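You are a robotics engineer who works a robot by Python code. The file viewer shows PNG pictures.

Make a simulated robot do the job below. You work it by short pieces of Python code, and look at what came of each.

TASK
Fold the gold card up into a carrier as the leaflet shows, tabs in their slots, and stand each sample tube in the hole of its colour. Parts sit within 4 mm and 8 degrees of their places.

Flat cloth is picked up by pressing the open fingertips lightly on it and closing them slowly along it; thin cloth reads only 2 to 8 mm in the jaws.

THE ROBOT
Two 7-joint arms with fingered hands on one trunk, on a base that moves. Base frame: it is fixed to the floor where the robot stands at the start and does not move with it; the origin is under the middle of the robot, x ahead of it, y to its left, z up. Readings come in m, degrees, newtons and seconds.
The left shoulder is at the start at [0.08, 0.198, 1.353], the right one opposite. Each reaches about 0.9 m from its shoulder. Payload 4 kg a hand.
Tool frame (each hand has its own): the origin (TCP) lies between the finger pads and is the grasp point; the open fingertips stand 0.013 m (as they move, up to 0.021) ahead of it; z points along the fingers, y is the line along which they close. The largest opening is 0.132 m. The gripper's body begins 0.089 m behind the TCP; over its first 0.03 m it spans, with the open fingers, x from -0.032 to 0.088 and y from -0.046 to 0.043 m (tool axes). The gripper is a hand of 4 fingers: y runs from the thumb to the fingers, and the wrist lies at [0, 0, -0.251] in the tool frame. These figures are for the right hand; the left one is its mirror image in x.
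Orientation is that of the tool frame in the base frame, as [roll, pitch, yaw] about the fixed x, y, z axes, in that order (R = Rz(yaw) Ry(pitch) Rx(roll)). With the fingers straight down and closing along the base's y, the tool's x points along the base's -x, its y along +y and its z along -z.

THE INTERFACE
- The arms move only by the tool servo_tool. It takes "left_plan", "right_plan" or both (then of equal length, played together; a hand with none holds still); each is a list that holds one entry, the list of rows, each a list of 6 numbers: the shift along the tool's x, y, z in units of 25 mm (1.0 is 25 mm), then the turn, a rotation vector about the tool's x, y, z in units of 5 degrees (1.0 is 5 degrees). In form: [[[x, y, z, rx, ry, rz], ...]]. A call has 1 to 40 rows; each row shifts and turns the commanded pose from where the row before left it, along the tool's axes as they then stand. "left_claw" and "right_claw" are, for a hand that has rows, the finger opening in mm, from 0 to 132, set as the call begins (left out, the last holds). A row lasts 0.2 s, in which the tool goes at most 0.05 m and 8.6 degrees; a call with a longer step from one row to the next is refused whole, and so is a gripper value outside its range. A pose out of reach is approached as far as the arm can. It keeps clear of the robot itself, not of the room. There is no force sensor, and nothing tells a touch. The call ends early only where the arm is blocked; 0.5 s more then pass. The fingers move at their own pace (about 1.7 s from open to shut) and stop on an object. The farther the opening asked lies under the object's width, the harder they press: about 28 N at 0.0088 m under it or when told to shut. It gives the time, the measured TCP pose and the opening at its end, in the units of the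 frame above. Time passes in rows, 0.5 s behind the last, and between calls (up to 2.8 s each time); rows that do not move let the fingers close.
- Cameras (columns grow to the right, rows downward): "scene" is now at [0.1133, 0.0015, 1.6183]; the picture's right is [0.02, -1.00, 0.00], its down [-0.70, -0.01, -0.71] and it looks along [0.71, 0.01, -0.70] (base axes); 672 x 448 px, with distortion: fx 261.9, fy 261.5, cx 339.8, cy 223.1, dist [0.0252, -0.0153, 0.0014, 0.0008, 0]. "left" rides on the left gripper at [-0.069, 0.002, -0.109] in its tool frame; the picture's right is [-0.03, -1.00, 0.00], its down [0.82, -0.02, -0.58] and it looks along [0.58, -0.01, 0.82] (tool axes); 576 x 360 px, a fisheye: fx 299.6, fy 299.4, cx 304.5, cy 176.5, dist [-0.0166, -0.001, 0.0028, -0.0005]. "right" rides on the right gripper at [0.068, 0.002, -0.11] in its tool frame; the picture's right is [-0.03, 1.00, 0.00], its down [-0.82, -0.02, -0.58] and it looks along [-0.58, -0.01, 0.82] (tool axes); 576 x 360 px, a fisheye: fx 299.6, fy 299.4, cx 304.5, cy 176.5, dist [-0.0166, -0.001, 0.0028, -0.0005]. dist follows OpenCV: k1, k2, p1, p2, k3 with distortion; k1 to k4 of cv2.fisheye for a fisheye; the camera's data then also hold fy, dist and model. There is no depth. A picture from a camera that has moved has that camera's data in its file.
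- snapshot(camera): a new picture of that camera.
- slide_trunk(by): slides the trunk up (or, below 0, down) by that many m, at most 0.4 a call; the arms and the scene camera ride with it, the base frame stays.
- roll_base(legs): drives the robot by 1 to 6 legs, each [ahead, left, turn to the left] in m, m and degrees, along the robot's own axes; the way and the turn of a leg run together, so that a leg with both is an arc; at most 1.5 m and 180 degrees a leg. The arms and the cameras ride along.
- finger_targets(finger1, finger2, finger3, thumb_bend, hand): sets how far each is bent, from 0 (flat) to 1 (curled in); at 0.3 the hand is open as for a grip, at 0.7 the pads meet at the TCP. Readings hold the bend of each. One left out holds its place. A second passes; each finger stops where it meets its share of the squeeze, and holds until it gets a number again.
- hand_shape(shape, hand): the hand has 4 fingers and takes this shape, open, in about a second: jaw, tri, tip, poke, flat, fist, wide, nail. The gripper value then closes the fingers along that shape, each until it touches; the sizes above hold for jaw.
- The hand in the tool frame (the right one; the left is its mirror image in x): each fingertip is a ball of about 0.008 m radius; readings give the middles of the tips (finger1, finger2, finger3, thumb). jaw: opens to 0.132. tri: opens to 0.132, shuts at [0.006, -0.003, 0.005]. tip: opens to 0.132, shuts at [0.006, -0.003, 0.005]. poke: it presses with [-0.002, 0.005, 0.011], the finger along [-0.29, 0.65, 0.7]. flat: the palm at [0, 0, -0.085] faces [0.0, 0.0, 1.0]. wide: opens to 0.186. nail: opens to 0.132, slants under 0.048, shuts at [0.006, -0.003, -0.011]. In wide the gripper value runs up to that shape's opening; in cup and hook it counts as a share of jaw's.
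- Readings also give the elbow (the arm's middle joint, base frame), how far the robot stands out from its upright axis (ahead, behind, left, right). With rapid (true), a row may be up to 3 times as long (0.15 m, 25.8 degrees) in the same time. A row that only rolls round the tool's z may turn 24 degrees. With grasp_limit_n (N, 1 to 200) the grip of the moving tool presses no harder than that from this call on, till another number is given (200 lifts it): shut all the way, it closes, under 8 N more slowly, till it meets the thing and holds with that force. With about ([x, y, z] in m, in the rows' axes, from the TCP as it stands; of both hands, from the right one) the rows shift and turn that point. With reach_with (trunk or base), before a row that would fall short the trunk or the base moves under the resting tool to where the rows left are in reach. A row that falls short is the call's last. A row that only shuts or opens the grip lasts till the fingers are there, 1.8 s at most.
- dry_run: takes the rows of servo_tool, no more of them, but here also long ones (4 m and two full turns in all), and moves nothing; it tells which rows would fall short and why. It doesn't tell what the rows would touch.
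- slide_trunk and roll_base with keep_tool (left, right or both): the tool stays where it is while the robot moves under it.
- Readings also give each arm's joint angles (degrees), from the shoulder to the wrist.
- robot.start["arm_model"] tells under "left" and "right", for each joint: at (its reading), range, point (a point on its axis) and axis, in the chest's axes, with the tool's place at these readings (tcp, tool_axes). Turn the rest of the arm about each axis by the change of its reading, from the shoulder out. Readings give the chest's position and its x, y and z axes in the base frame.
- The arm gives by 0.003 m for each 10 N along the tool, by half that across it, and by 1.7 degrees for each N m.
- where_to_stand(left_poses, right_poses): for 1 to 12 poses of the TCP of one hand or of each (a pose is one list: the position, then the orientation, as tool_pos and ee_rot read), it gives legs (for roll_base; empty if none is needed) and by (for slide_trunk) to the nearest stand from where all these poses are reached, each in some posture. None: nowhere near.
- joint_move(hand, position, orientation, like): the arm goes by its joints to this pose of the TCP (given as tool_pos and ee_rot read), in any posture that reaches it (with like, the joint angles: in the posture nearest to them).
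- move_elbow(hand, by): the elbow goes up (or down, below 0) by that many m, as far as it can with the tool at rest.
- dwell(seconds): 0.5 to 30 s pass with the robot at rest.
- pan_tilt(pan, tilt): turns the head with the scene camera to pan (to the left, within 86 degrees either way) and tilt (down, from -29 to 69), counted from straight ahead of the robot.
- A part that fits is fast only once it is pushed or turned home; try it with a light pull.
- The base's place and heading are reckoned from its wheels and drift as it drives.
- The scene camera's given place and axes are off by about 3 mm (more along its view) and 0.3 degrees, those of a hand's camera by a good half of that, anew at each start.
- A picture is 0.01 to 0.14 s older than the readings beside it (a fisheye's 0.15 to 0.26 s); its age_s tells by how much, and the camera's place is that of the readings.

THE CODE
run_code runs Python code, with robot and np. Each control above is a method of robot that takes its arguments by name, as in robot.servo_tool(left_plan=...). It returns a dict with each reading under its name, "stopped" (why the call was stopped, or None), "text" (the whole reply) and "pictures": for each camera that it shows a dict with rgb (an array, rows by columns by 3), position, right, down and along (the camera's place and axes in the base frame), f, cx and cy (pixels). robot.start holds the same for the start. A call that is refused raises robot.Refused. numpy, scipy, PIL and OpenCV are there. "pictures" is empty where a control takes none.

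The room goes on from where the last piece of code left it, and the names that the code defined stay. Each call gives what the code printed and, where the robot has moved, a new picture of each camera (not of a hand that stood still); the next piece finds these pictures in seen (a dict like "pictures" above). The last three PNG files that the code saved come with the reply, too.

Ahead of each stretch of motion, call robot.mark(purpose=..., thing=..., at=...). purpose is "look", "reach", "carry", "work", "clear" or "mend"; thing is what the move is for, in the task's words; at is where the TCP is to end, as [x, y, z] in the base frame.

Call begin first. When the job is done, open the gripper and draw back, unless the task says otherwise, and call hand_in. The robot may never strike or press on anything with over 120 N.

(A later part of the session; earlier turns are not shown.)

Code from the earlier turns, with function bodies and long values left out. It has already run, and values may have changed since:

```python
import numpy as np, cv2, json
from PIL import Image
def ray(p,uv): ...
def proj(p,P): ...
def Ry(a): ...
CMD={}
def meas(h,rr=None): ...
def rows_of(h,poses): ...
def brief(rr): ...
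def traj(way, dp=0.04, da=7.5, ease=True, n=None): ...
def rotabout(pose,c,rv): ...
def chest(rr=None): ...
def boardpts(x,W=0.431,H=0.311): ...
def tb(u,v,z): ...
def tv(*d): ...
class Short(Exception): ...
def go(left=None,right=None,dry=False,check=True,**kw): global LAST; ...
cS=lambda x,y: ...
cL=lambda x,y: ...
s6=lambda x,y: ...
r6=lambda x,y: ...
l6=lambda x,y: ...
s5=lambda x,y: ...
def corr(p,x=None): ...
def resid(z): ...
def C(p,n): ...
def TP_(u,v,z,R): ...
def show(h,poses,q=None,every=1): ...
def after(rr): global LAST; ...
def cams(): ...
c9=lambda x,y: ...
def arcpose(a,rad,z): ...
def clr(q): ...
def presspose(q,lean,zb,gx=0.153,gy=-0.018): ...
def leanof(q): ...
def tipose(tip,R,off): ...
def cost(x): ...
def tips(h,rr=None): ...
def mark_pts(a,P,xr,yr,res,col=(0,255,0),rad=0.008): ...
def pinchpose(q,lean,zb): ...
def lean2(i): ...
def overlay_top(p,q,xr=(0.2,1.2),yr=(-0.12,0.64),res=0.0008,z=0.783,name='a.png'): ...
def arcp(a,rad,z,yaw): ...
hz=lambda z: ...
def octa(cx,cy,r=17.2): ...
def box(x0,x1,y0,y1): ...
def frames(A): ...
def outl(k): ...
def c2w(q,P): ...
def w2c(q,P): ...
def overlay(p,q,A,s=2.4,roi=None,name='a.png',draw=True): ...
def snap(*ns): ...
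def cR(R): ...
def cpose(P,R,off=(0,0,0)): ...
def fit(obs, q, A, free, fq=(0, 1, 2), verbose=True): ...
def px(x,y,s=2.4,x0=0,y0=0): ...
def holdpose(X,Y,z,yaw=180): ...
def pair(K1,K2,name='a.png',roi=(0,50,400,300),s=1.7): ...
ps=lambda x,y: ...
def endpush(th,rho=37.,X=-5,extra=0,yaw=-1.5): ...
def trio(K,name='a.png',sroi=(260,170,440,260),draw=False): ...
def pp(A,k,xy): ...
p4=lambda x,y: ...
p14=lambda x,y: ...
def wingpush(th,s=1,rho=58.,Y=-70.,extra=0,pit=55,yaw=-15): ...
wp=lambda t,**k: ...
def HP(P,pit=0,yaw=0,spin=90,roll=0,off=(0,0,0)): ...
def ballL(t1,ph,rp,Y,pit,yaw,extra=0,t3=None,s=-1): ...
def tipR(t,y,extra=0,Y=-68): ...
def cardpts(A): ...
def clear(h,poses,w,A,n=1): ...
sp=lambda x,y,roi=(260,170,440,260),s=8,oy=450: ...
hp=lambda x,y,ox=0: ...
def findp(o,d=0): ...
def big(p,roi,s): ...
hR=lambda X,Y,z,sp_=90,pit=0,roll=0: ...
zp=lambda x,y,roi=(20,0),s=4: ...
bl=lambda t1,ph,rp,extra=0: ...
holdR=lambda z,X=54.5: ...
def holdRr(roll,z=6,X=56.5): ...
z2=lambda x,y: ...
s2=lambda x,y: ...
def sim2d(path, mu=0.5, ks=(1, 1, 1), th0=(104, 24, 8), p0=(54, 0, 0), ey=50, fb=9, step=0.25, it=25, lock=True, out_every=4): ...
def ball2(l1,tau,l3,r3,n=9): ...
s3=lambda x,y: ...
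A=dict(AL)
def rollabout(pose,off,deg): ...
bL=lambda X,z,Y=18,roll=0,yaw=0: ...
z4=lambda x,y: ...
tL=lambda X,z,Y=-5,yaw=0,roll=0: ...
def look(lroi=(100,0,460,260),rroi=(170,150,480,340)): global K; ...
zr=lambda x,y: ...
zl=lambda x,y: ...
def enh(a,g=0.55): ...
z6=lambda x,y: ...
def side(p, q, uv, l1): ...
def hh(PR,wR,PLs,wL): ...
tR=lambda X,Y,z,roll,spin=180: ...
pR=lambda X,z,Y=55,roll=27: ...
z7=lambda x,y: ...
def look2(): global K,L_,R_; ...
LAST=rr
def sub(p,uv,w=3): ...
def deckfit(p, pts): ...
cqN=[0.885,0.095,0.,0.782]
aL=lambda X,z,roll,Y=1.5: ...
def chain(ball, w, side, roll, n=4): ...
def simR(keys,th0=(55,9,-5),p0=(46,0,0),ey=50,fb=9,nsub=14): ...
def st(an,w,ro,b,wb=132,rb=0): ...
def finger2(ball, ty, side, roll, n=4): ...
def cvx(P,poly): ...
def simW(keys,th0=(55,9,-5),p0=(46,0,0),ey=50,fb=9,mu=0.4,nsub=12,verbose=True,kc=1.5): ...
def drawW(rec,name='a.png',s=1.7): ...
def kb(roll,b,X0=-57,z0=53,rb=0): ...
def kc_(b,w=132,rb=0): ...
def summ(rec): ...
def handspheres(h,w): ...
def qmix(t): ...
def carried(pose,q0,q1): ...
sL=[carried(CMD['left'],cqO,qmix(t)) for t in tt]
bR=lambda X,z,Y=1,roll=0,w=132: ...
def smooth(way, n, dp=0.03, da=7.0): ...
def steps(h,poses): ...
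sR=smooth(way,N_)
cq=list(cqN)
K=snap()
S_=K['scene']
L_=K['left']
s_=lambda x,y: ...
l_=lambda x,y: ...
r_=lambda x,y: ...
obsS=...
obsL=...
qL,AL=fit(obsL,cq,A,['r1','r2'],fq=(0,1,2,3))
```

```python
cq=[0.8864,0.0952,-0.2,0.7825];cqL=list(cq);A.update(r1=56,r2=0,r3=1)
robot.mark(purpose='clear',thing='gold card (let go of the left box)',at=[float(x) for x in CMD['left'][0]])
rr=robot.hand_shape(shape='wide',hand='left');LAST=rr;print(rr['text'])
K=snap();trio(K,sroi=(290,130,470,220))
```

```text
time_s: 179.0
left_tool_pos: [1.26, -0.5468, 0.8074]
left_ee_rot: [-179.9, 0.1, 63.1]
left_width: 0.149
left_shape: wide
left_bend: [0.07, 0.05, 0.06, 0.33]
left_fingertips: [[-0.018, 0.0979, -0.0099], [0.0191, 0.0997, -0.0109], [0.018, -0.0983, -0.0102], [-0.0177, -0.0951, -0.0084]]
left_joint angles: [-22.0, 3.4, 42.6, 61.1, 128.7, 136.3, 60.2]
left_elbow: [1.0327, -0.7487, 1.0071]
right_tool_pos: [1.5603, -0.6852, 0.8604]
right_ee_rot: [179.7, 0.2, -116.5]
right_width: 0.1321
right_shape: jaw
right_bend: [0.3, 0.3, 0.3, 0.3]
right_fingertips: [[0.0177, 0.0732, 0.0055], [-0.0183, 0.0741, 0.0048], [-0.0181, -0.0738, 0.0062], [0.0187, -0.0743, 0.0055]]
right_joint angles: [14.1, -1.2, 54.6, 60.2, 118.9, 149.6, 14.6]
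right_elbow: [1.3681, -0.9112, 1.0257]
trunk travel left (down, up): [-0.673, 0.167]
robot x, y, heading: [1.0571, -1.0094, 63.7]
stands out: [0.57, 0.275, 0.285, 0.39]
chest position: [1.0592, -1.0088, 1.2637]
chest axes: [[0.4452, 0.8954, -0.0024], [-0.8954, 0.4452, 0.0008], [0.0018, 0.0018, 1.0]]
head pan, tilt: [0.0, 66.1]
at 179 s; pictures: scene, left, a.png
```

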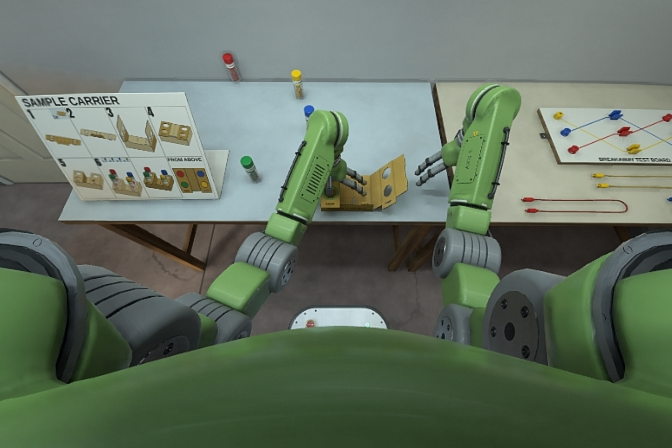

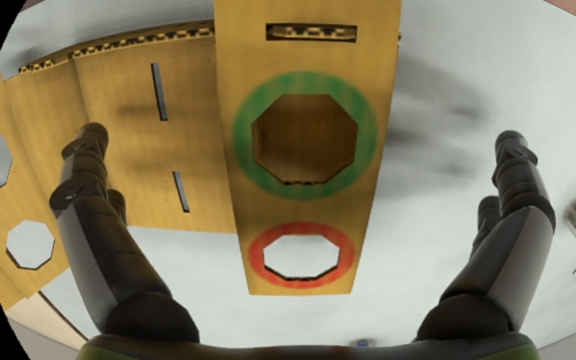

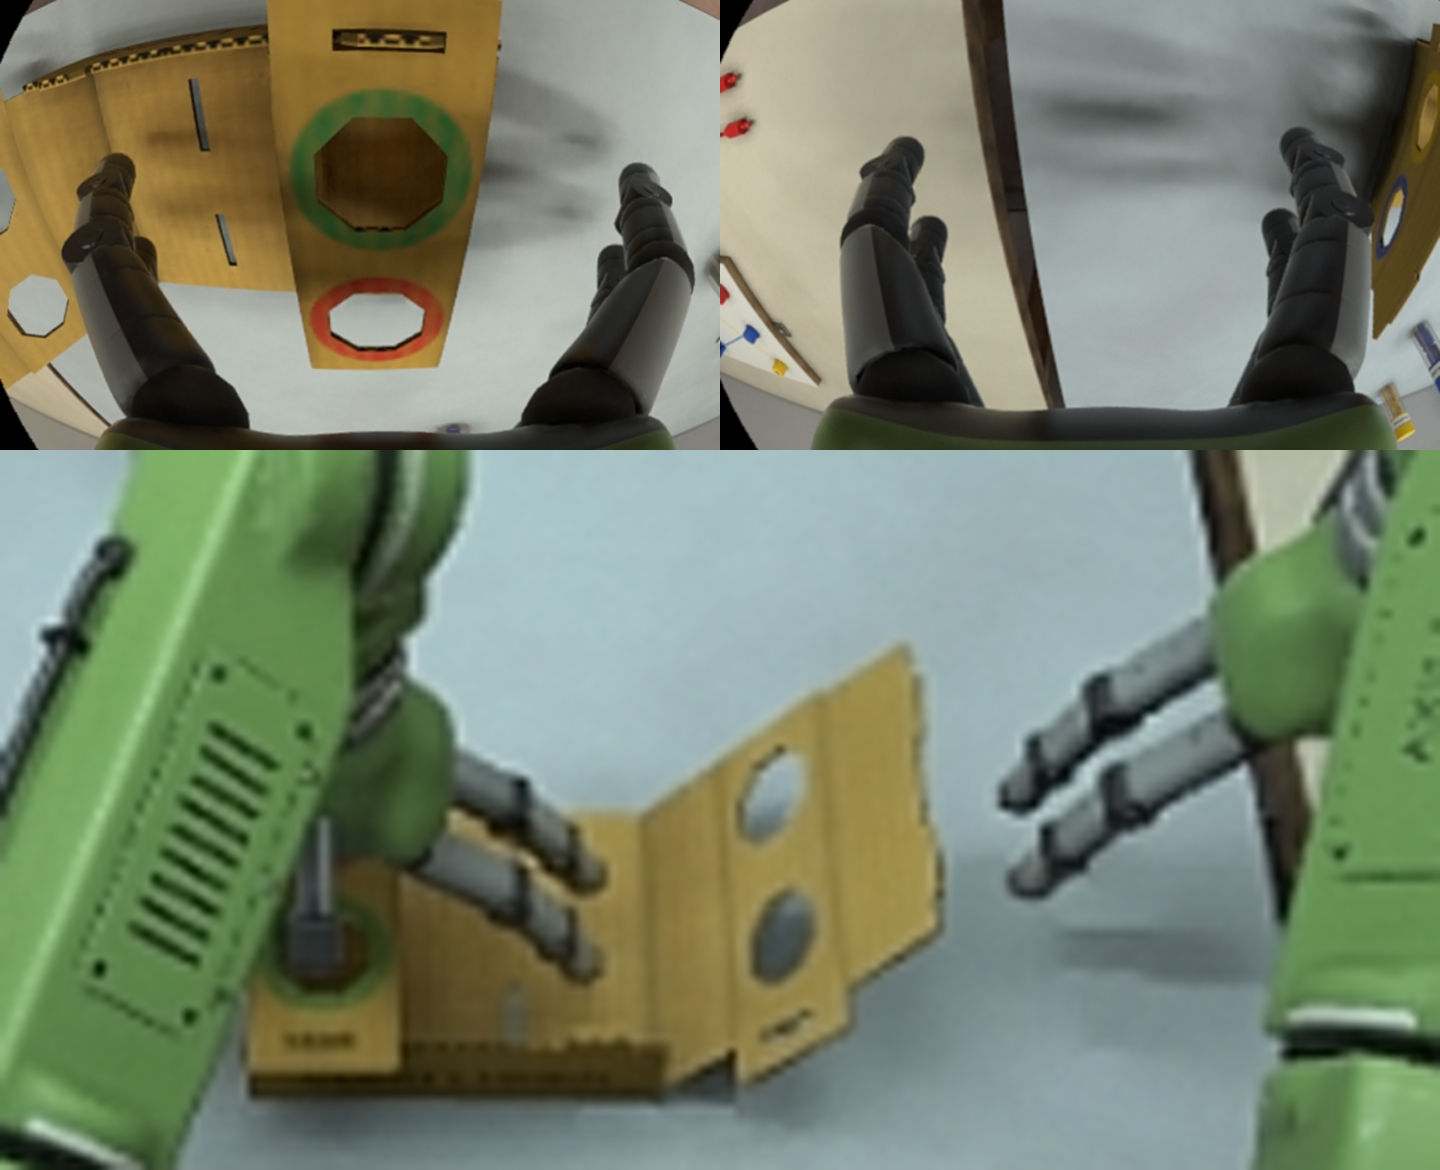

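```python
wL=lambda X,z,roll,Y=1: HP([X,Y,z],0,0,270,roll,off=(0,-0.101,-0.013))
way=[CMD['left'],wL(-128,60,-4,-5),wL(-92,72,-11,-1),wL(-58,64,-17)]
b1=smooth(way,8)+[wL(-57,56,-18),wL(-57,50,-18),wL(-57,47,-18)]
b2=[wL(-57,47,r) for r in(-17,-14.5,-12,-9.5,-7,-5,-3,-1.5)]
steps('left',b1+b2);clear('left',b1+b2[:2],186,A,n=2);hh([CMD['right']]*len(b1+b2),132,b1+b2,186)
go(left=b1+b2,dry=True);show('left',b1+b2,every=3);print(w2c(cq,b2[-1][0]))
```

```text
left mm [8, 16, 16, 17, 16, 15, 16, 8, 6, 6, 3, 2, 4, 4, 4, 4, 4, 4, 3] deg [0.9, 1.8, 2.0, 2.6, 2.6, 2.8, 2.9, 1.5, 1.0, 0.0, 0.0, 1.0, 2.5, 2.5, 2.5, 2.5, 2.0, 2.0, 1.5]
0:f1.1/e 30,f2.0/r1 34 | 1:f1.0/e 35,f2.0/r2 36 | 2:f2.0/r2 36,f1.0/r2 37 | 3:f2.0/r2 35,f3.0/l2 35 | 4:th.0/l1 27,f3.0/l1 27 | 5:th.0/l2 18,f3.0/l2 18 | 6:th.0/l2 13,f3.0/l2 13 | 7:f1.0/r3 11,th.0/l2 11 | 8:th.0/l2 4,f3.0/l2 4 | 9:th.0/l2 -1,f3.0/l2 -1 | 10:th.0/l2 -4,f3.0/l2 -3 | 11:th.0/l2 -4,f3.0/l2 -3 | 12:f1.0/r3 -5,f2.0/r3 -5
0:f2.0/f2.0 140 | 1:f2.0/f2.0 129 | 2:f2.0/f2.0 119 | 3:f2.0/f2.0 108 | 4:f2.1/f2.0 98 | 5:f2.3/f2.0 87 | 6:f2.4/f2.0 74 | 7:f2.4/f2.0 68 | 8:f2.4/f2.0 67 | 9:f2.3/f2.0 66 | 10:f2.3/f2.0 65 | 11:f2.2/f2.0 63 | 12:f2.1/f2.0 59 | 13:f2.0/f2.0 56 | 14:f2.0/f2.0 53 | 15:f2.0/f2.0 51 | 16:f2.0/f2.0 51 | 17:f2.0/f2.0 52 | 18:f2.0/f2.0 54
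every row is in reach
left fingertips at the last pose, as now bent (base frame): [[1.426, -0.641, 0.833], [1.443, -0.61, 0.834], [1.262, -0.517, 0.829], [1.246, -0.55, 0.829]]
[0.843 0.088 0.815] [-22.   4.  43.  61. 129. 137.  60.] 0.0001 [ 0.73 -0.19  1.01] [0.84 0.09 1.07]
[0.876 0.092 0.851] [-22.   5.  45.  62. 133. 141.  60.] 0.0 [ 0.73 -0.18  1.02] [0.84 0.09 1.1 ]
[0.92  0.096 0.863] [-23.   9.  39.  65. 143. 137.  66.] 0.0 [ 0.74 -0.17  1.01] [0.85 0.1  1.11]
[0.929 0.096 0.851] [-23.  10.  36.  67. 149. 132.  70.] 0.0001 [ 0.74 -0.18  1.01] [0.85 0.1  1.09]
[0.93  0.096 0.842] [-25.  11.  35.  64. 145. 132.  70.] 0.0 [ 0.74 -0.17  1.01] [0.87 0.1  1.09]
[0.931 0.096 0.829] [-28.  14.  35.  59. 138. 132.  71.] 0.0 [ 0.76 -0.17  1.02] [0.9  0.1  1.08]
[0.931 0.096 0.819] [-31.  16.  34.  55. 133. 132.  72.] 0.0001 [ 0.77 -0.17  1.02] [0.92 0.1  1.07]
[44.3057  1.     36.6483]
at 179 s; pictures: scene
```

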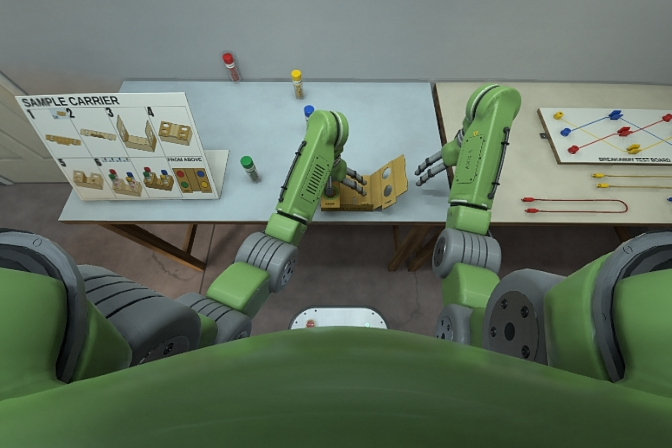

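```python
robot.mark(purpose='reach',thing='gold card (hold it and brace the right deck)',at=[float(x) for x in b2[-1][0]])
go(left=b1+b2,left_claw=186,grasp_limit_n=200)
K=snap();A.update(r1=36,r2=0,r3=1);trio(K,sroi=(290,130,470,220),draw=True)
for h in('left','right'):
    T,R=meas(h);print(h,w2c(cq,T+np.array(LAST[h+'_fingertips'])@R.T).round(1).tolist())
Image.fromarray(big(K['left'],(0,0,576,360),2.8)).save('b.png')
```

```text
t 183.3 stopped None
  left pos [ 1.3464 -0.5802  0.8218] err mm [ 0.6 -0.2  2.7] deg [0.5 0.4 0.1] w 0.1855 q [-30.9, 16.7, 33.9, 56.5, 130.3, 134.9, 70.5]
  right pos [ 1.5605 -0.6856  0.8605] err mm [ 0.1  2.6 -2.5] deg [0.3 0.2 0.3] w 0.1321 q [14.1, -1.4, 55.8, 59.6, 118.0, 150.6, 13.8]
NOTE ["left joints allow a turn about the tool's z of: [250.0, -100.0]"]
left [[145.4, -16.5, 52.3], [147.8, 19.1, 54.8], [-57.1, 18.8, 51.2], [-56.1, -17.1, 51.4]]
right [[210.4, -14.0, 72.8], [209.3, 21.9, 73.7], [357.2, 22.9, 71.5], [357.9, -13.9, 72.0]]
at 183 s; pictures: scene, left, a.png, b.png
```

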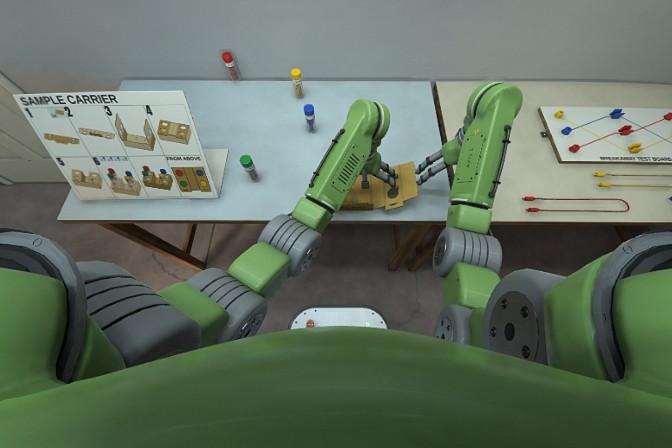

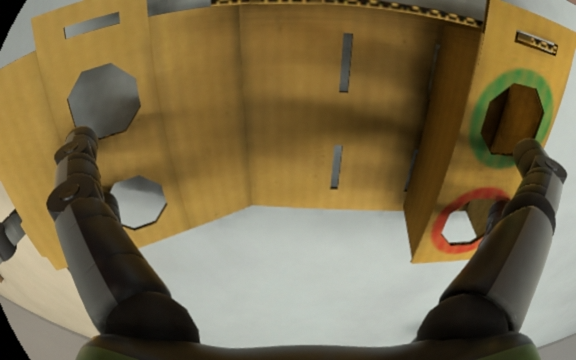

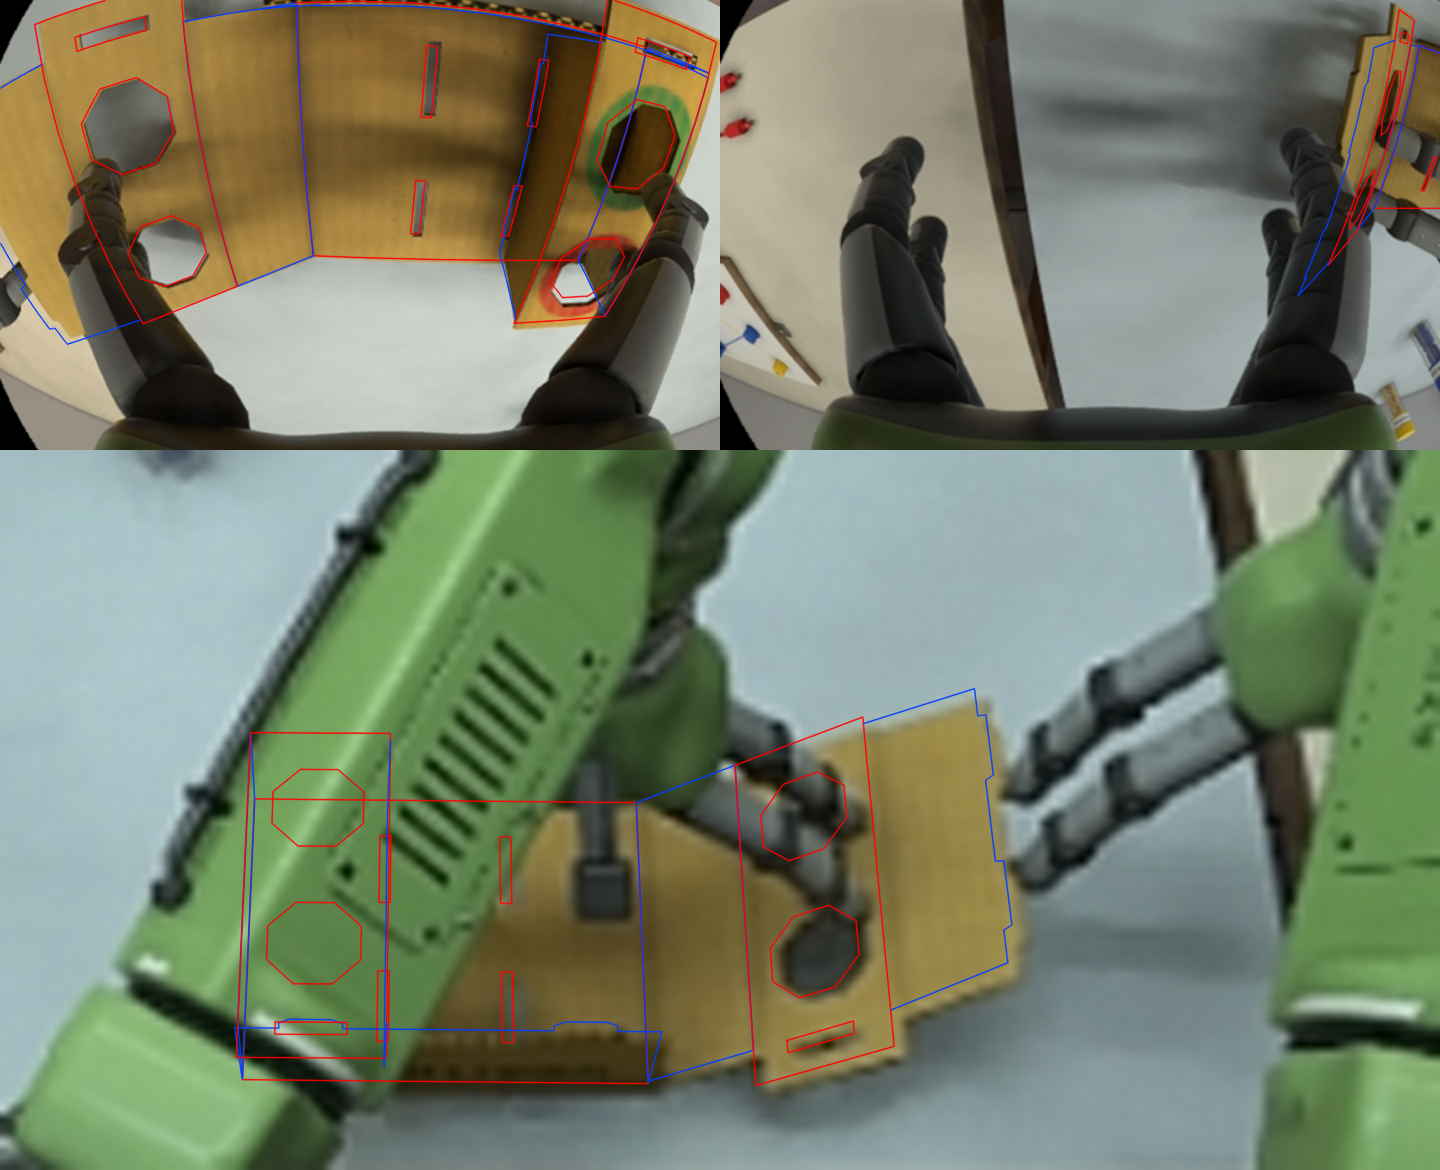

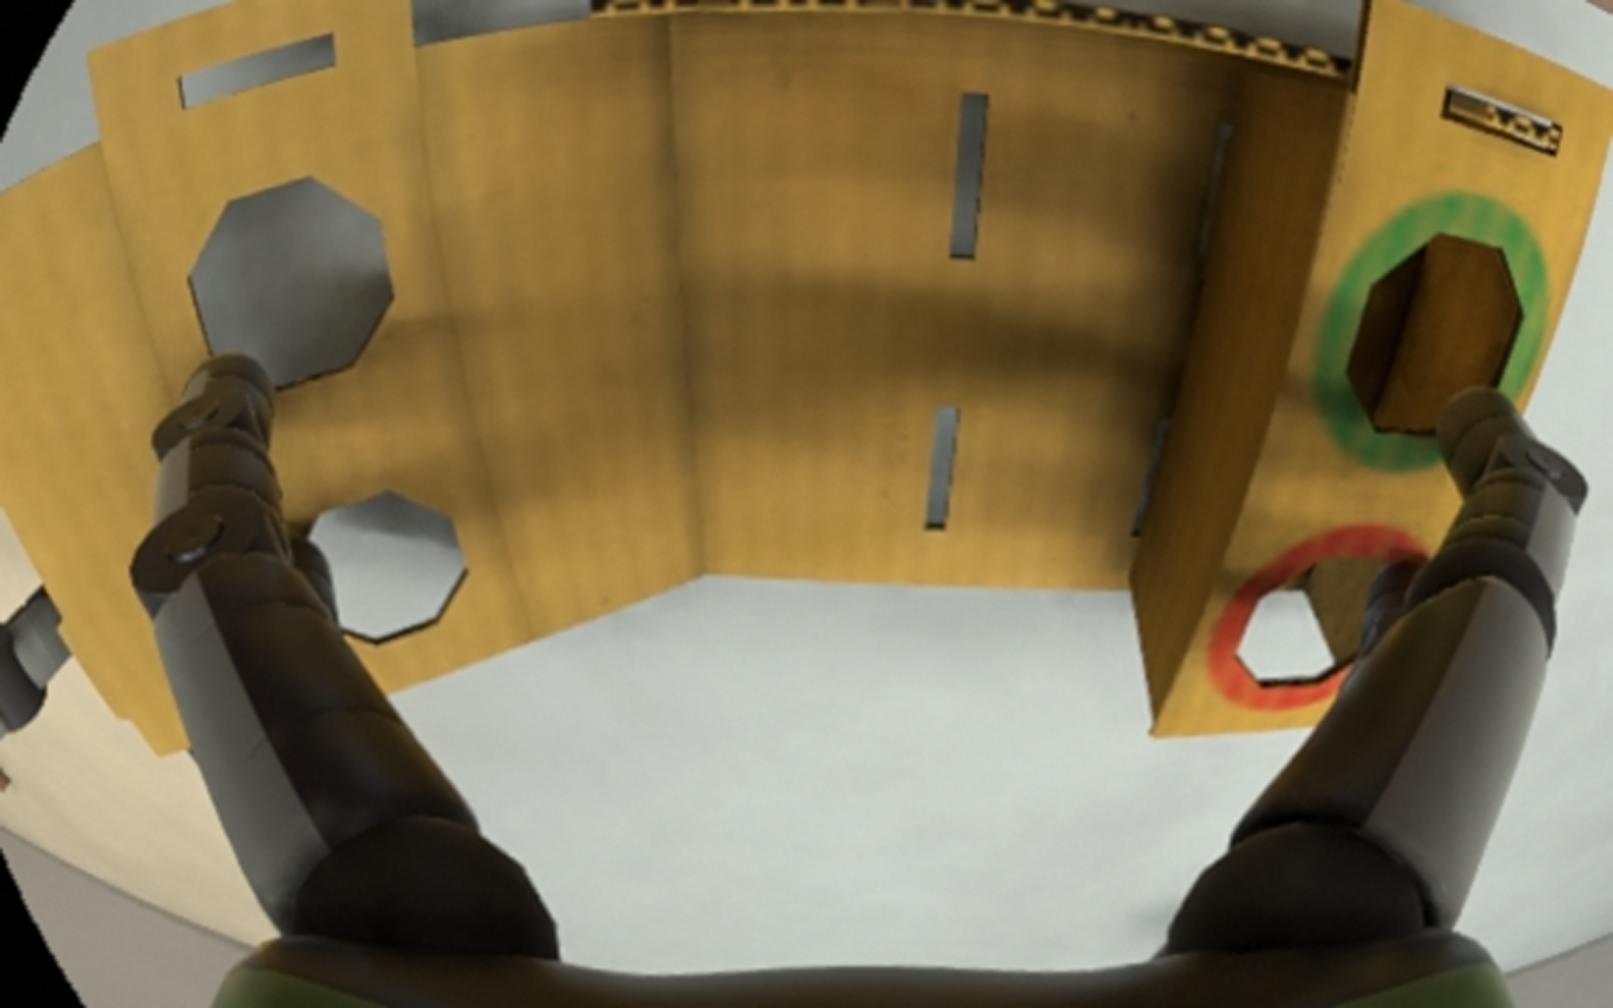

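```python
L_=K['left'];R_=K['right'];S_=K['scene']
def onY(p,uv,Y):
    d=ray(p,uv)[0];o=w2c(cq,p['position']);e=w2c(cq,p['position']+d*0.1)-o;return o+e*(Y-o[1])/e[1]
for nm,xy,Y in(('tip',(229,396),-17),('J1',(205,410),-27),('J2',(192,541),-28),('J0',(430,930),-22)): print(nm,onY(L_,l_(*xy),Y).round(1))
print(finger2((146,53),101,1,-1)[[0,4,8,12]].round(1))
obsL=[(L_,'base',(24,-46.5,1),l_(975,94)),(L_,'base',(24,-15.5,1),l_(963,259)),(L_,'base',(24,46.5,1),l_(935,528)),(L_,'base',(77,63.5,1),l_(704,575)),(L_,'r1',(44.3,63.5,1),l_(533,640)),(L_,'r2',(26.7,-28.5,1),l_(292,286)),(L_,'r2',(26.5,-65,1),l_(258,72)),(L_,'r2',(53.7,-77,1),l_(88,52)),(L_,'r3',(43.5,57,1),l_(162,756)),(L_,'l2',(26.5,-65,-1.2),l_(1502,121)),(L_,'l2',(54.7,63.5,-1.2),l_(1155,737))]
qL,AL=fit(obsL,cq,A,['r1','r2','r3'],fq=(0,1,2))
Image.fromarray(enh(big(R_,(400,0,576,280),5),.8)).save('a.png')
```

```text
tip [141.7 -17.   55.6]
J1 [124.8 -27.   76.8]
J2 [105.  -28.  102.9]
J0 [ 68.3 -22.  131.2]
[[146.   53.    8. ]
 [131.8  73.9   9.5]
 [110.8  99.9  10.5]
 [ 73.9 126.4  12. ]]
[ 0.885   0.0948 -0.0336  0.7825] {'e': 89.0, 'r1': 33.7, 'r2': -1.8, 'r3': 4.7, 'l1': 91.5, 'l2': 88.0, 'l3': 92.0} res [[0.1, 2.8], [-0.3, 1.5], [0.3, -1.0], [1.2, -0.1], [1.2, -0.4], [0.3, -0.2], [-1.7, -0.2], [0.2, -0.1], [-2.4, 0.0], [-1.5, 0.0], [-0.0, -3.8]]
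at 183 s; pictures: a.png
```

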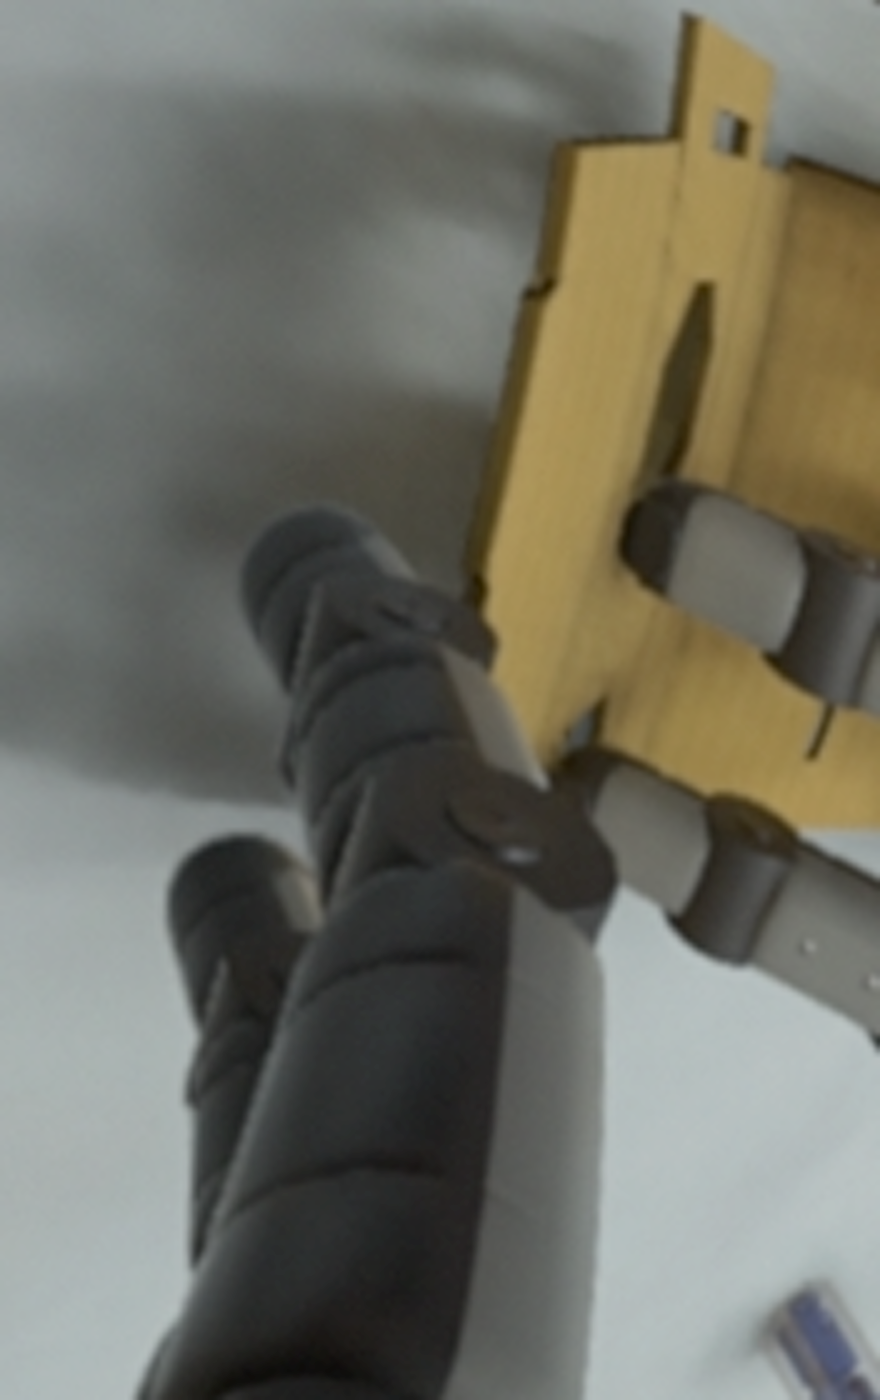

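```python
q5=lambda x,y:zp(x,y,(400,0),5)
obsR=[(R_,'r2',(53.7,-77,1),q5(699,17)),(R_,'r2',(0,-77,1),q5(775,68)),(R_,'r3',(43.5,-58,1),q5(577,146)),(R_,'r3',(43.5,-45,1),q5(554,283)),(R_,'r2',(26.5,-65,1),q5(732,132)),(R_,'r1',(0,-62.5,1),q5(795,160))]
qR,AR=fit(obsR,qL,AL,[],fq=(0,1,3));qR2,AR2=fit(obsR,qL,AL,['r1'],fq=(0,1))
cqL=list(qL);cq=list(cqL);A.update(AL)
for h in('left','right'):
    T,R=meas(h);print(h,w2c(cq if h=='left' else qR,T+np.array(LAST[h+'_fingertips'])@R.T).round(1).tolist())
def kb2(b,an=(145,54)): return np.vstack([finger2(an,101,1,-2),finger2(b,74,-1,0)])
bs=[(207,74),(195,74),(185,77),(174,82),(162,86),(151,88),(145,88),(141,87.5)]
th,p,rec=simW([kb2(b) for b in bs],th0=(35,-1,3),mu=0.4);print(p)
```

```text
[ 0.8806  0.0924 -0.0336  0.777 ] {'e': 89.0, 'r1': 33.7, 'r2': -1.8, 'r3': 4.7, 'l1': 91.5, 'l2': 88.0, 'l3': 92.0} res [[-2.9, -0.9], [-0.3, -0.4], [0.5, 1.0], [0.9, 0.0], [-1.6, -0.7], [1.6, 2.9]]
[ 0.8852  0.092  -0.0336  0.7825] {'e': 89.0, 'r1': 33.7, 'r2': -1.8, 'r3': 4.7, 'l1': 91.5, 'l2': 88.0, 'l3': 92.0} res [[-2.3, -2.2], [0.7, -1.1], [0.2, 0.7], [0.3, 1.0], [-0.8, -1.1], [2.6, 2.9]]
left [[146.8, -16.4, 52.3], [149.2, 19.1, 54.8], [-55.7, 19.4, 51.2], [-54.7, -16.5, 51.4]]
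right [[216.2, -11.8, 78.3], [215.1, 24.2, 79.2], [363.0, 24.7, 77.0], [363.7, -12.1, 77.6]]
b [145.  54.] [195.  74.] th [33. -1. 18.] dir [33. 32. 50.] hinge [159.  53.] tip [189.  89.] [(0, 1, 42, 3.1), (15, 2, 46, 2.8)] tab/ew/lb/base [ 54.8  38.8 199.6  87.2]
b [145.  54.] [185.  77.] th [32.  2. 30.] dir [32. 34. 63.] hinge [159.  53.] tip [180.  95.] [(0, 1, 42, 3.4), (15, 2, 45, 0.2), (16, 2, 46, 3.8)] tab/ew/lb/base [ 55.4  39.4 193.7  93.2]
b [145.  54.] [174.  82.] th [29.  9. 40.] dir [29. 38. 77.] hinge [158.  54.] tip [169.  99.] [(0, 1, 43, 7.4), (13, 2, 30, 0.1), (14, 2, 37, 1.3), (15, 2, 43, 2.6)] tab/ew/lb/base [ 56.5  40.5 186.   97.8]
b [145.  54.] [162.  86.] th [25. 16. 56.] dir [25. 41. 97.] hinge [157.  54.] tip [152. 100.] [(0, 1, 44, 9.7), (13, 2, 30, 6.6)] tab/ew/lb/base [ 57.6  41.6 172.8  98.9]
b [145.  54.] [151.  88.] th [24. 19. 72.] dir [ 24.  42. 115.] hinge [157.  54.] tip [138.  96.] [(0, 1, 44, 7.4), (13, 2, 33, 6.0)] tab/ew/lb/base [ 58.   42.  159.   94.8]
b [145.  54.] [145.  88.] th [23. 20. 80.] dir [ 23.  43. 123.] hinge [157.  54.] tip [132.  93.] [(0, 1, 44, 6.2), (13, 2, 35, 5.7)] tab/ew/lb/base [ 58.2  42.2 152.8  91.3]
b [145.  54.] [141.  88.] th [23. 20. 82.] dir [ 23.  43. 126.] hinge [157.  54.] tip [130.  92.] [(0, 1, 45, 8.0), (2, 2, 19, 1.4), (3, 2, 25, 5.6), (4, 2, 32, 9.9), (5, 2, 40, 5.9), (13, 2, 36, 25.4)] tab/ew/lb/base [ 58.3  42.3 150.9  90.3]
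[46.      0.     32.2502]
at 183 s; pictures: none, as the robot has not moved
```

```python
c1=[bR(X,z,Y=0) for X,z in((207,76),(198,76),(189,78),(180,81),(171,85),(163,88),(156,89.5),(150,90),(147,90))]
steps('right',c1)
robot.mark(purpose='work',thing='gold card (crease the right inner wall)',at=[float(x) for x in c1[-1][0]])
go(right=c1)
K=snap();L_=K['left'];R_=K['right'];S_=K['scene'];A.update(r1=23,r2=20,r3=78)
trio(K,sroi=(290,130,470,220),draw=True)
for h in('left','right'):
    T,R=meas(h);print(h,w2c(cq,T+np.array(LAST[h+'_fingertips'])@R.T).round(1).tolist())
Image.fromarray(np.hstack([enh(big(L_,(0,0,200,300),4),.8),enh(big(R_,(376,0,576,300),4),.8)])).save('b.png')
```

```text
right mm [5, 9, 9, 9, 10, 9, 7, 6, 3] deg [0.0, 0.0, 0.0, 0.0, 0.0, 0.0, 0.0, 0.0, 0.0]
t 185.8 stopped None
  left pos [ 1.3454 -0.5788  0.8225] err mm [-0.4  1.2  3.4] deg [0.6 0.5 0.1] w 0.186 q [-30.9, 17.9, 30.6, 57.8, 131.0, 133.7, 71.1]
  right pos [ 1.5016 -0.6588  0.8771] err mm [-0.1  1.4 -0.4] deg [0.4 0.  0.1] w 0.1318 q [5.9, -6.8, 63.1, 57.7, 118.2, 150.4, 22.3]
NOTE ["right joints allow a turn about the tool's z of: [160.0, -210.0]"]
left [[146.1, -16.1, 55.1], [146.1, 19.7, 55.3], [-58.1, 20.3, 51.4], [-56.2, -15.7, 52.3]]
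right [[147.1, -16.6, 89.3], [144.8, 19.1, 91.3], [294.0, 19.4, 88.2], [294.6, -17.4, 88.7]]
at 186 s; pictures: scene, right, a.png, b.png
```

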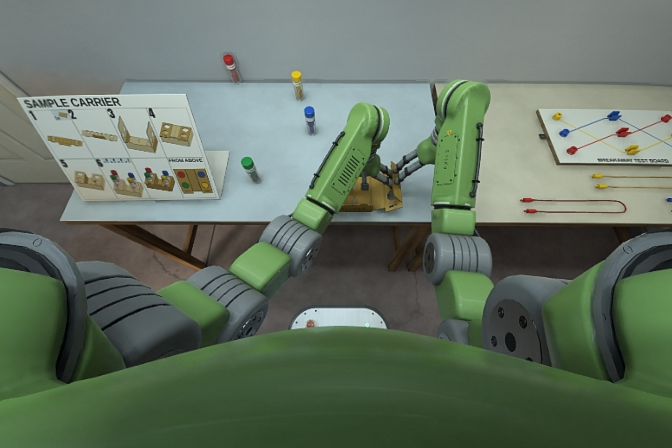

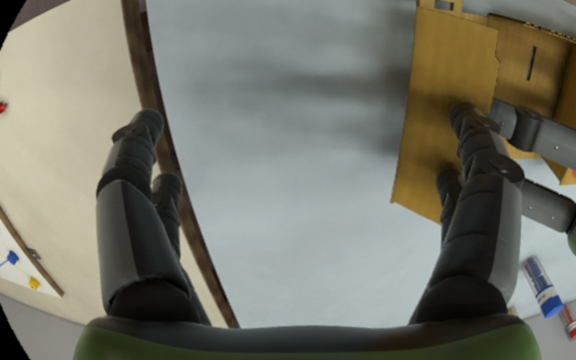

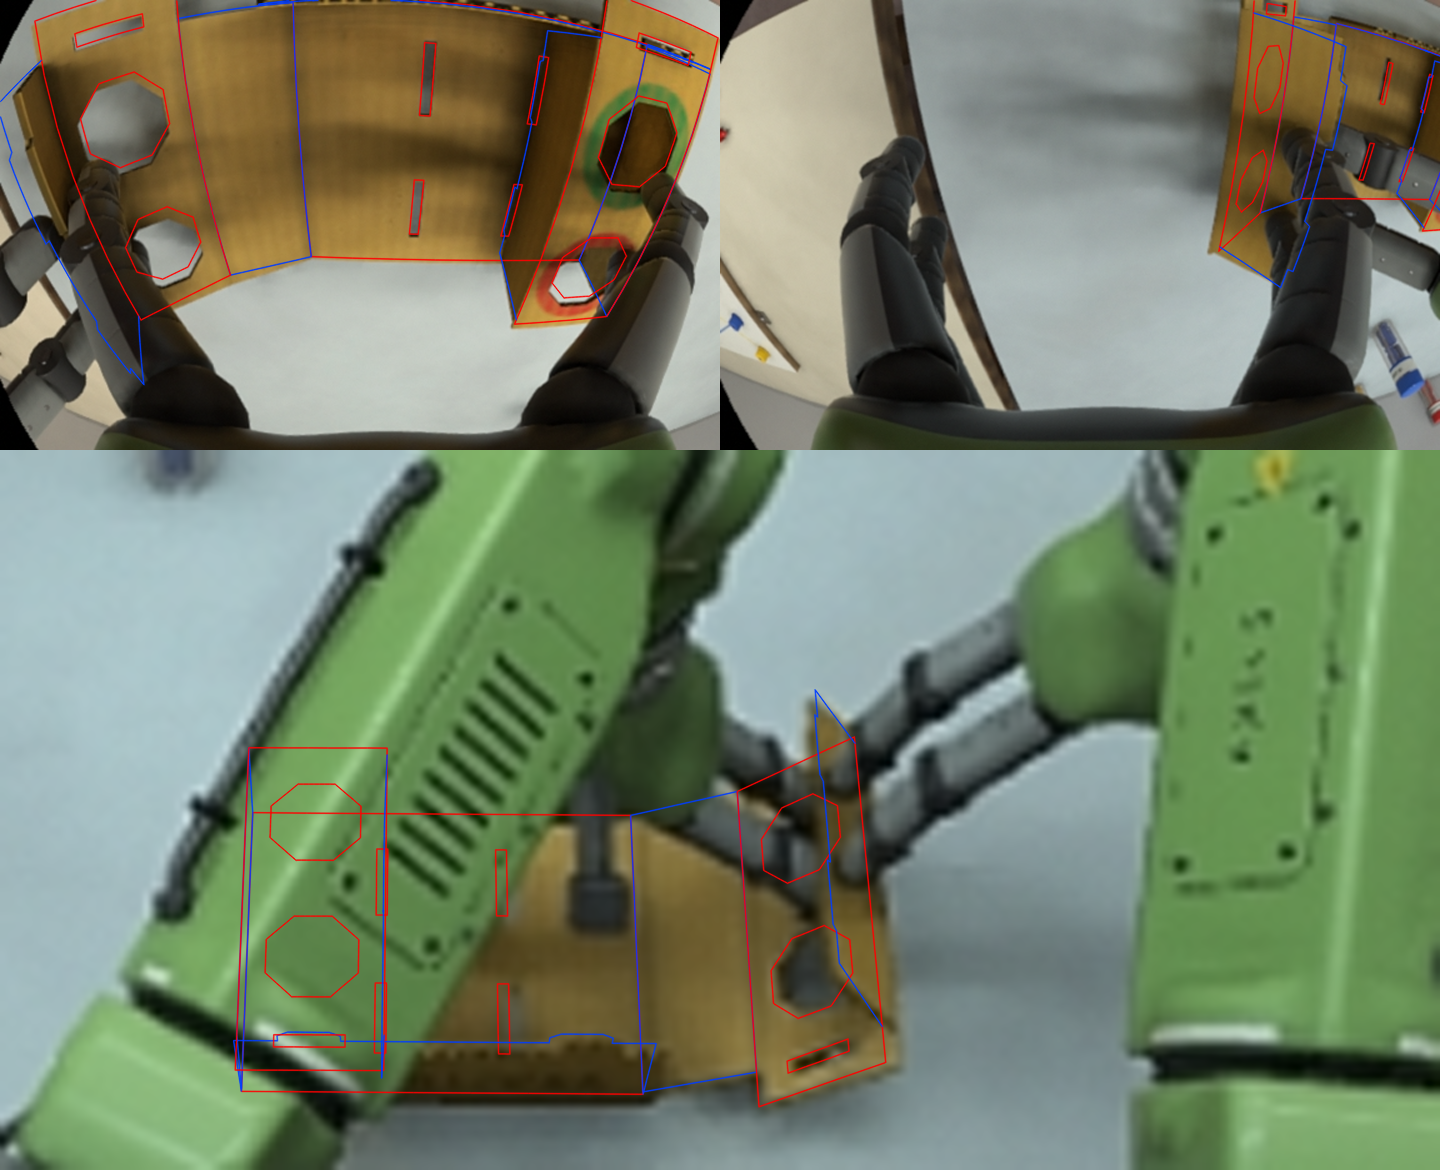

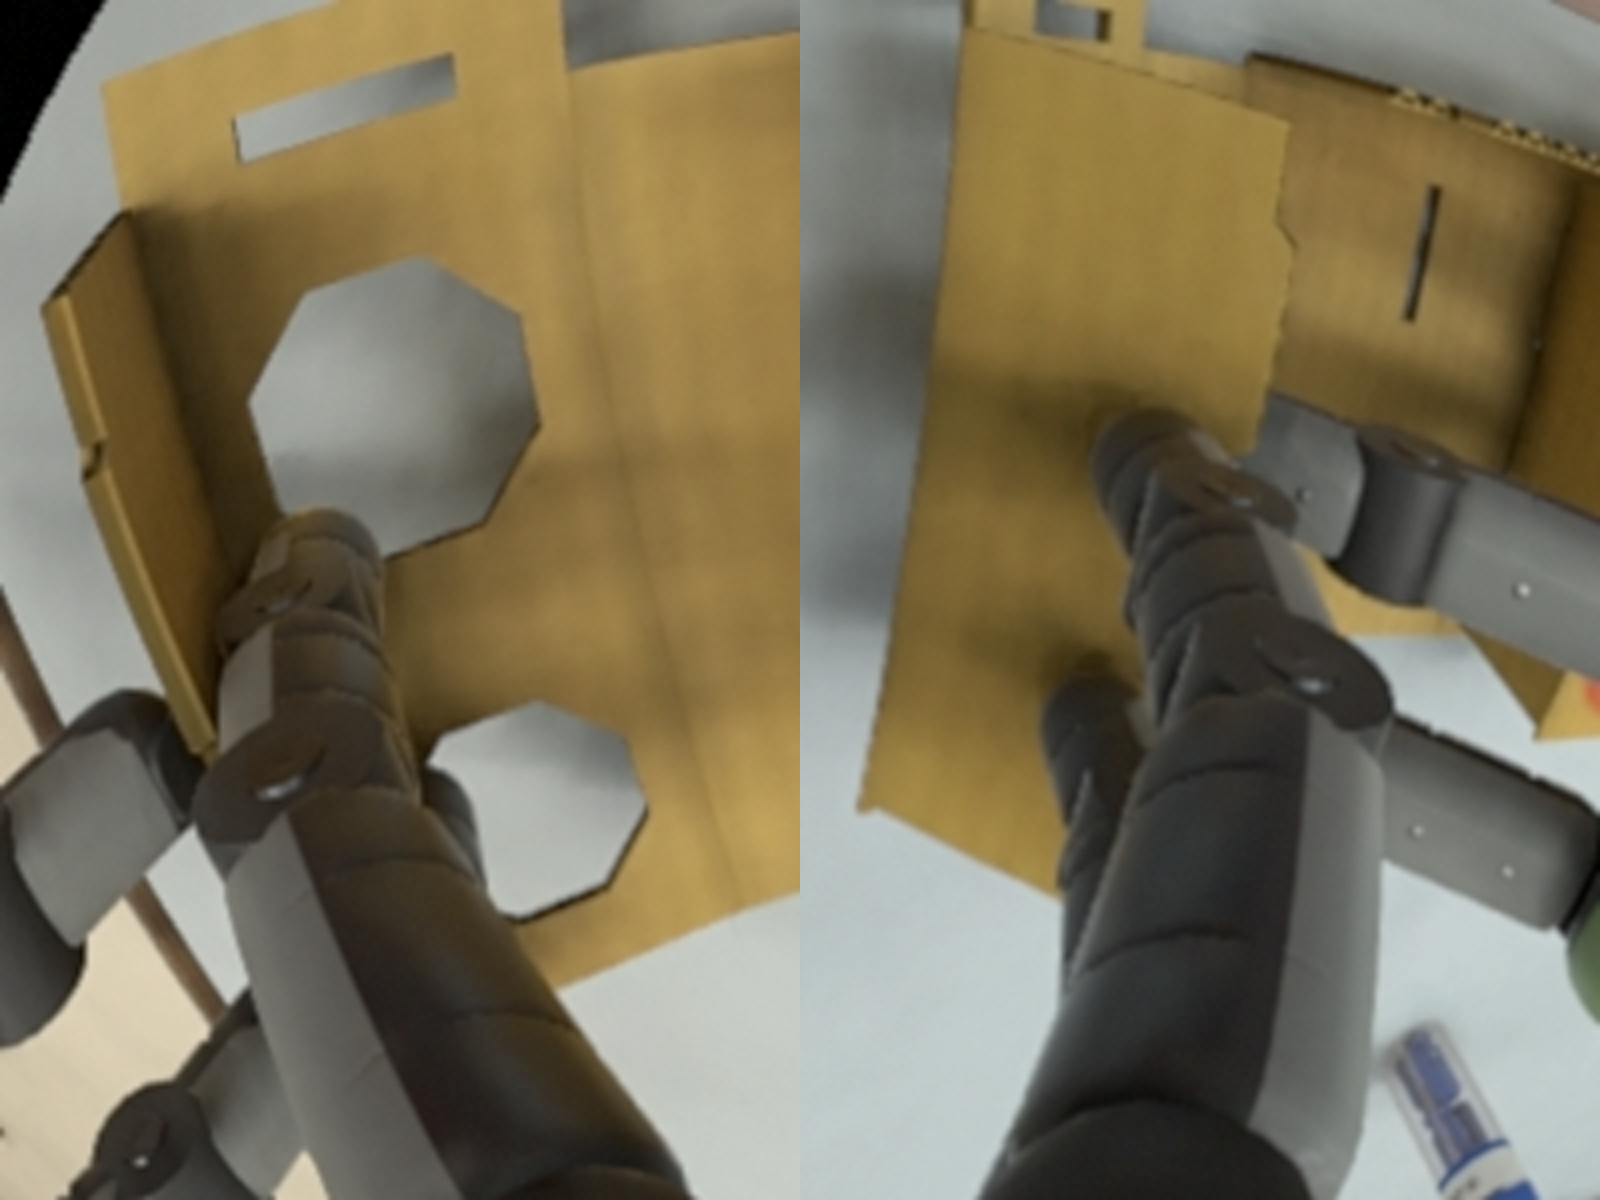

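```python
l4=lambda x,y:zp(x,y,(0,0),4);r4=lambda x,y:zp(x-800,y,(376,0),4)
obsL=[(L_,'r2',(53.7,-77,1),l4(102,85)),(L_,'r2',(26.5,-65,1),l4(346,108)),(L_,'r2',(26.7,-28.5,1),l4(394,410)),(L_,'r1',(44.3,63.5,1),l4(742,910)),(L_,'r1',(44.3,-62.5,1),l4(568,70)),(L_,'r3',(43.5,-58,1),l4(66,293)),(L_,'r3',(43.5,-45,1),l4(104,442)),(L_,'base',(24,-46.5,1),hp(430,42)),(L_,'base',(24,46.5,1),hp(415,236)),(L_,'base',(77,63.5,1),hp(311,256))]
qL,AL=fit(obsL,cq,A,['r1','r2','r3'],fq=(0,1))
obsR=[(R_,'r3',(43.5,-58,-1),r4(1288,124)),(R_,'r3',(43.5,-45,-1),r4(1277,220)),(R_,'r2',(54.7,63.5,-1),r4(858,808)),(R_,'r2',(54.7,-62.5,-1),r4(962,27)),(R_,'base',(24,-46.5,1),r4(1436,186)),(R_,'base',(24,-15.5,1),r4(1409,322)),(R_,'base',(77,-63.5,1),r4(1248,62))]
qR,AR=fit(obsR,cq,AL,['r1','r2','r3'],fq=(0,1))
```

```text
[ 0.8851  0.095  -0.0336  0.7825] {'e': 89.0, 'r1': 31.2, 'r2': 0.9, 'r3': 97.5, 'l1': 91.5, 'l2': 88.0, 'l3': 92.0} res [[1.3, -3.1], [-1.9, -2.0], [0.1, -1.5], [0.7, 0.1], [-0.3, -1.5], [0.1, 1.7], [0.9, 1.2], [-0.1, 1.2], [-1.4, -0.6], [-0.5, 1.4]]
[ 0.8897  0.0925 -0.0336  0.7825] {'e': 89.0, 'r1': 31.4, 'r2': 5.6, 'r3': 94.5, 'l1': 91.5, 'l2': 88.0, 'l3': 92.0} res [[0.9, 0.3], [-0.4, 3.2], [0.3, -2.2], [-0.5, -2.2], [-0.9, 0.5], [-0.9, 0.0], [1.2, -0.5]]
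at 186 s; pictures: none, as the robot has not moved
```

```python
A.update(r1=31,r2=3,r3=96)
def summ(rec):
    for S,O,th,p in rec:
        d=(O[3]-O[2])/46.5;print('  b',S[0,:2].round(0),'th',th.round(0),'hinge',O[2].round(0),'tip',O[3].round(0),'s',round(float((S[0,:2]-O[2])@d)))
path_=[(170,84),(140,106),(110,117),(80,120),(50,117),(28,107),(16,92),(10,76),(7,60),(5,46),(4,36)]
for ey,fb,p1,mu in((50,9,46,0.4),(59,18,38,0.4),(59,18,38,0.1),(70,29,27,0.4)):
    print(ey,fb,p1,mu)
    th,p,rec=simW([kc_(b) for b in path_],th0=(33,3,55),p0=(p1,0,96-ey),ey=ey,fb=fb,mu=mu,verbose=False);summ(rec)
```

```text
50 9 46 0.4
  b [140. 106.] th [49.  3. 54.] hinge [139.  76.] tip [127. 120.] s 29
  b [110. 117.] th [61.  8. 54.] hinge [117.  89.] tip [ 92. 128.] s 28
  b [ 80. 120.] th [71. 15. 54.] hinge [95. 95.] tip [ 60. 125.] s 28
  b [ 50. 117.] th [79. 22. 54.] hinge [75. 96.] tip [ 32. 115.] s 31
  b [ 28. 107.] th [86. 29. 55.] hinge [57. 93.] tip [ 11. 101.] s 31
  b [16. 92.] th [88. 40. 59.] hinge [46. 87.] tip [-0. 81.] s 29
  b [10. 76.] th [88. 52. 65.] hinge [38. 79.] tip [-5. 60.] s 26
  b [ 7. 60.] th [87. 65. 67.] hinge [31. 69.] tip [-4. 39.] s 24
  b [ 5. 46.] th [87. 76. 68.] hinge [28. 60.] tip [-2. 24.] s 25
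  b [ 4. 36.] th [87. 82. 68.] hinge [27. 55.] tip [ 1. 16.] s 28
59 18 38 0.4
  b [140. 106.] th [48.  3. 54.] hinge [140.  75.] tip [127. 120.] s 29
  b [110. 117.] th [60.  9. 54.] hinge [118.  89.] tip [ 93. 127.] s 28
  b [ 80. 120.] th [69. 17. 54.] hinge [96. 95.] tip [ 61. 125.] s 29
  b [ 50. 117.] th [77. 25. 54.] hinge [76. 96.] tip [ 34. 115.] s 32
  b [ 28. 107.] th [83. 33. 54.] hinge [59. 92.] tip [ 13. 101.] s 33
  b [16. 92.] th [84. 45. 55.] hinge [47. 86.] tip [ 1. 82.] s 31
  b [10. 76.] th [84. 57. 59.] hinge [40. 78.] tip [-4. 62.] s 28
  b [ 7. 60.] th [84. 70. 61.] hinge [34. 68.] tip [-5. 41.] s 26
  b [ 5. 46.] th [84. 80. 61.] hinge [30. 59.] tip [-3. 26.] s 27
  b [ 4. 36.] th [84. 86. 61.] hinge [28. 53.] tip [-0. 17.] s 29
59 18 38 0.1
  b [140. 106.] th [48.  4. 54.] hinge [140.  75.] tip [127. 120.] s 29
  b [110. 117.] th [59. 11. 54.] hinge [119.  88.] tip [ 93. 127.] s 29
  b [ 80. 120.] th [67. 19. 54.] hinge [97. 94.] tip [ 61. 124.] s 30
  b [ 50. 117.] th [73. 29. 54.] hinge [78. 95.] tip [ 36. 114.] s 35
  b [ 28. 107.] th [78. 37. 55.] hinge [63. 92.] tip [ 18. 100.] s 37
  b [16. 92.] th [79. 49. 55.] hinge [52. 86.] tip [ 5. 83.] s 35
  b [10. 76.] th [80. 59. 60.] hinge [44. 79.] tip [ 0. 64.] s 33
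  b [ 7. 60.] th [80. 71. 63.] hinge [38. 70.] tip [-1. 45.] s 31
  b [ 5. 46.] th [80. 80. 63.] hinge [34. 62.] tip [ 1. 30.] s 32
  b [ 4. 36.] th [80. 86. 64.] hinge [33. 57.] tip [ 3. 21.] s 35
70 29 27 0.4
  b [140. 106.] th [47.  5. 54.] hinge [140.  75.] tip [127. 120.] s 30
  b [110. 117.] th [57. 13. 54.] hinge [119.  88.] tip [ 93. 126.] s 29
  b [ 80. 120.] th [66. 21. 54.] hinge [98. 94.] tip [ 62. 123.] s 30
  b [ 50. 117.] th [73. 30. 54.] hinge [79. 95.] tip [ 36. 114.] s 35
  b [ 28. 107.] th [78. 38. 54.] hinge [63. 92.] tip [ 17. 100.] s 37
  b [16. 92.] th [79. 50. 54.] hinge [52. 85.] tip [ 5. 83.] s 35
  b [10. 76.] th [79. 63. 55.] hinge [44. 77.] tip [-1. 64.] s 33
  b [ 7. 60.] th [79. 74. 56.] hinge [38. 68.] tip [-3. 45.] s 30
  b [ 5. 46.] th [79. 84. 57.] hinge [34. 59.] tip [-2. 29.] s 30
  b [ 4. 36.] th [79. 90. 57.] hinge [32. 53.] tip [ 0. 20.] s 32
at 186 s; pictures: none, as the robot has not moved
```

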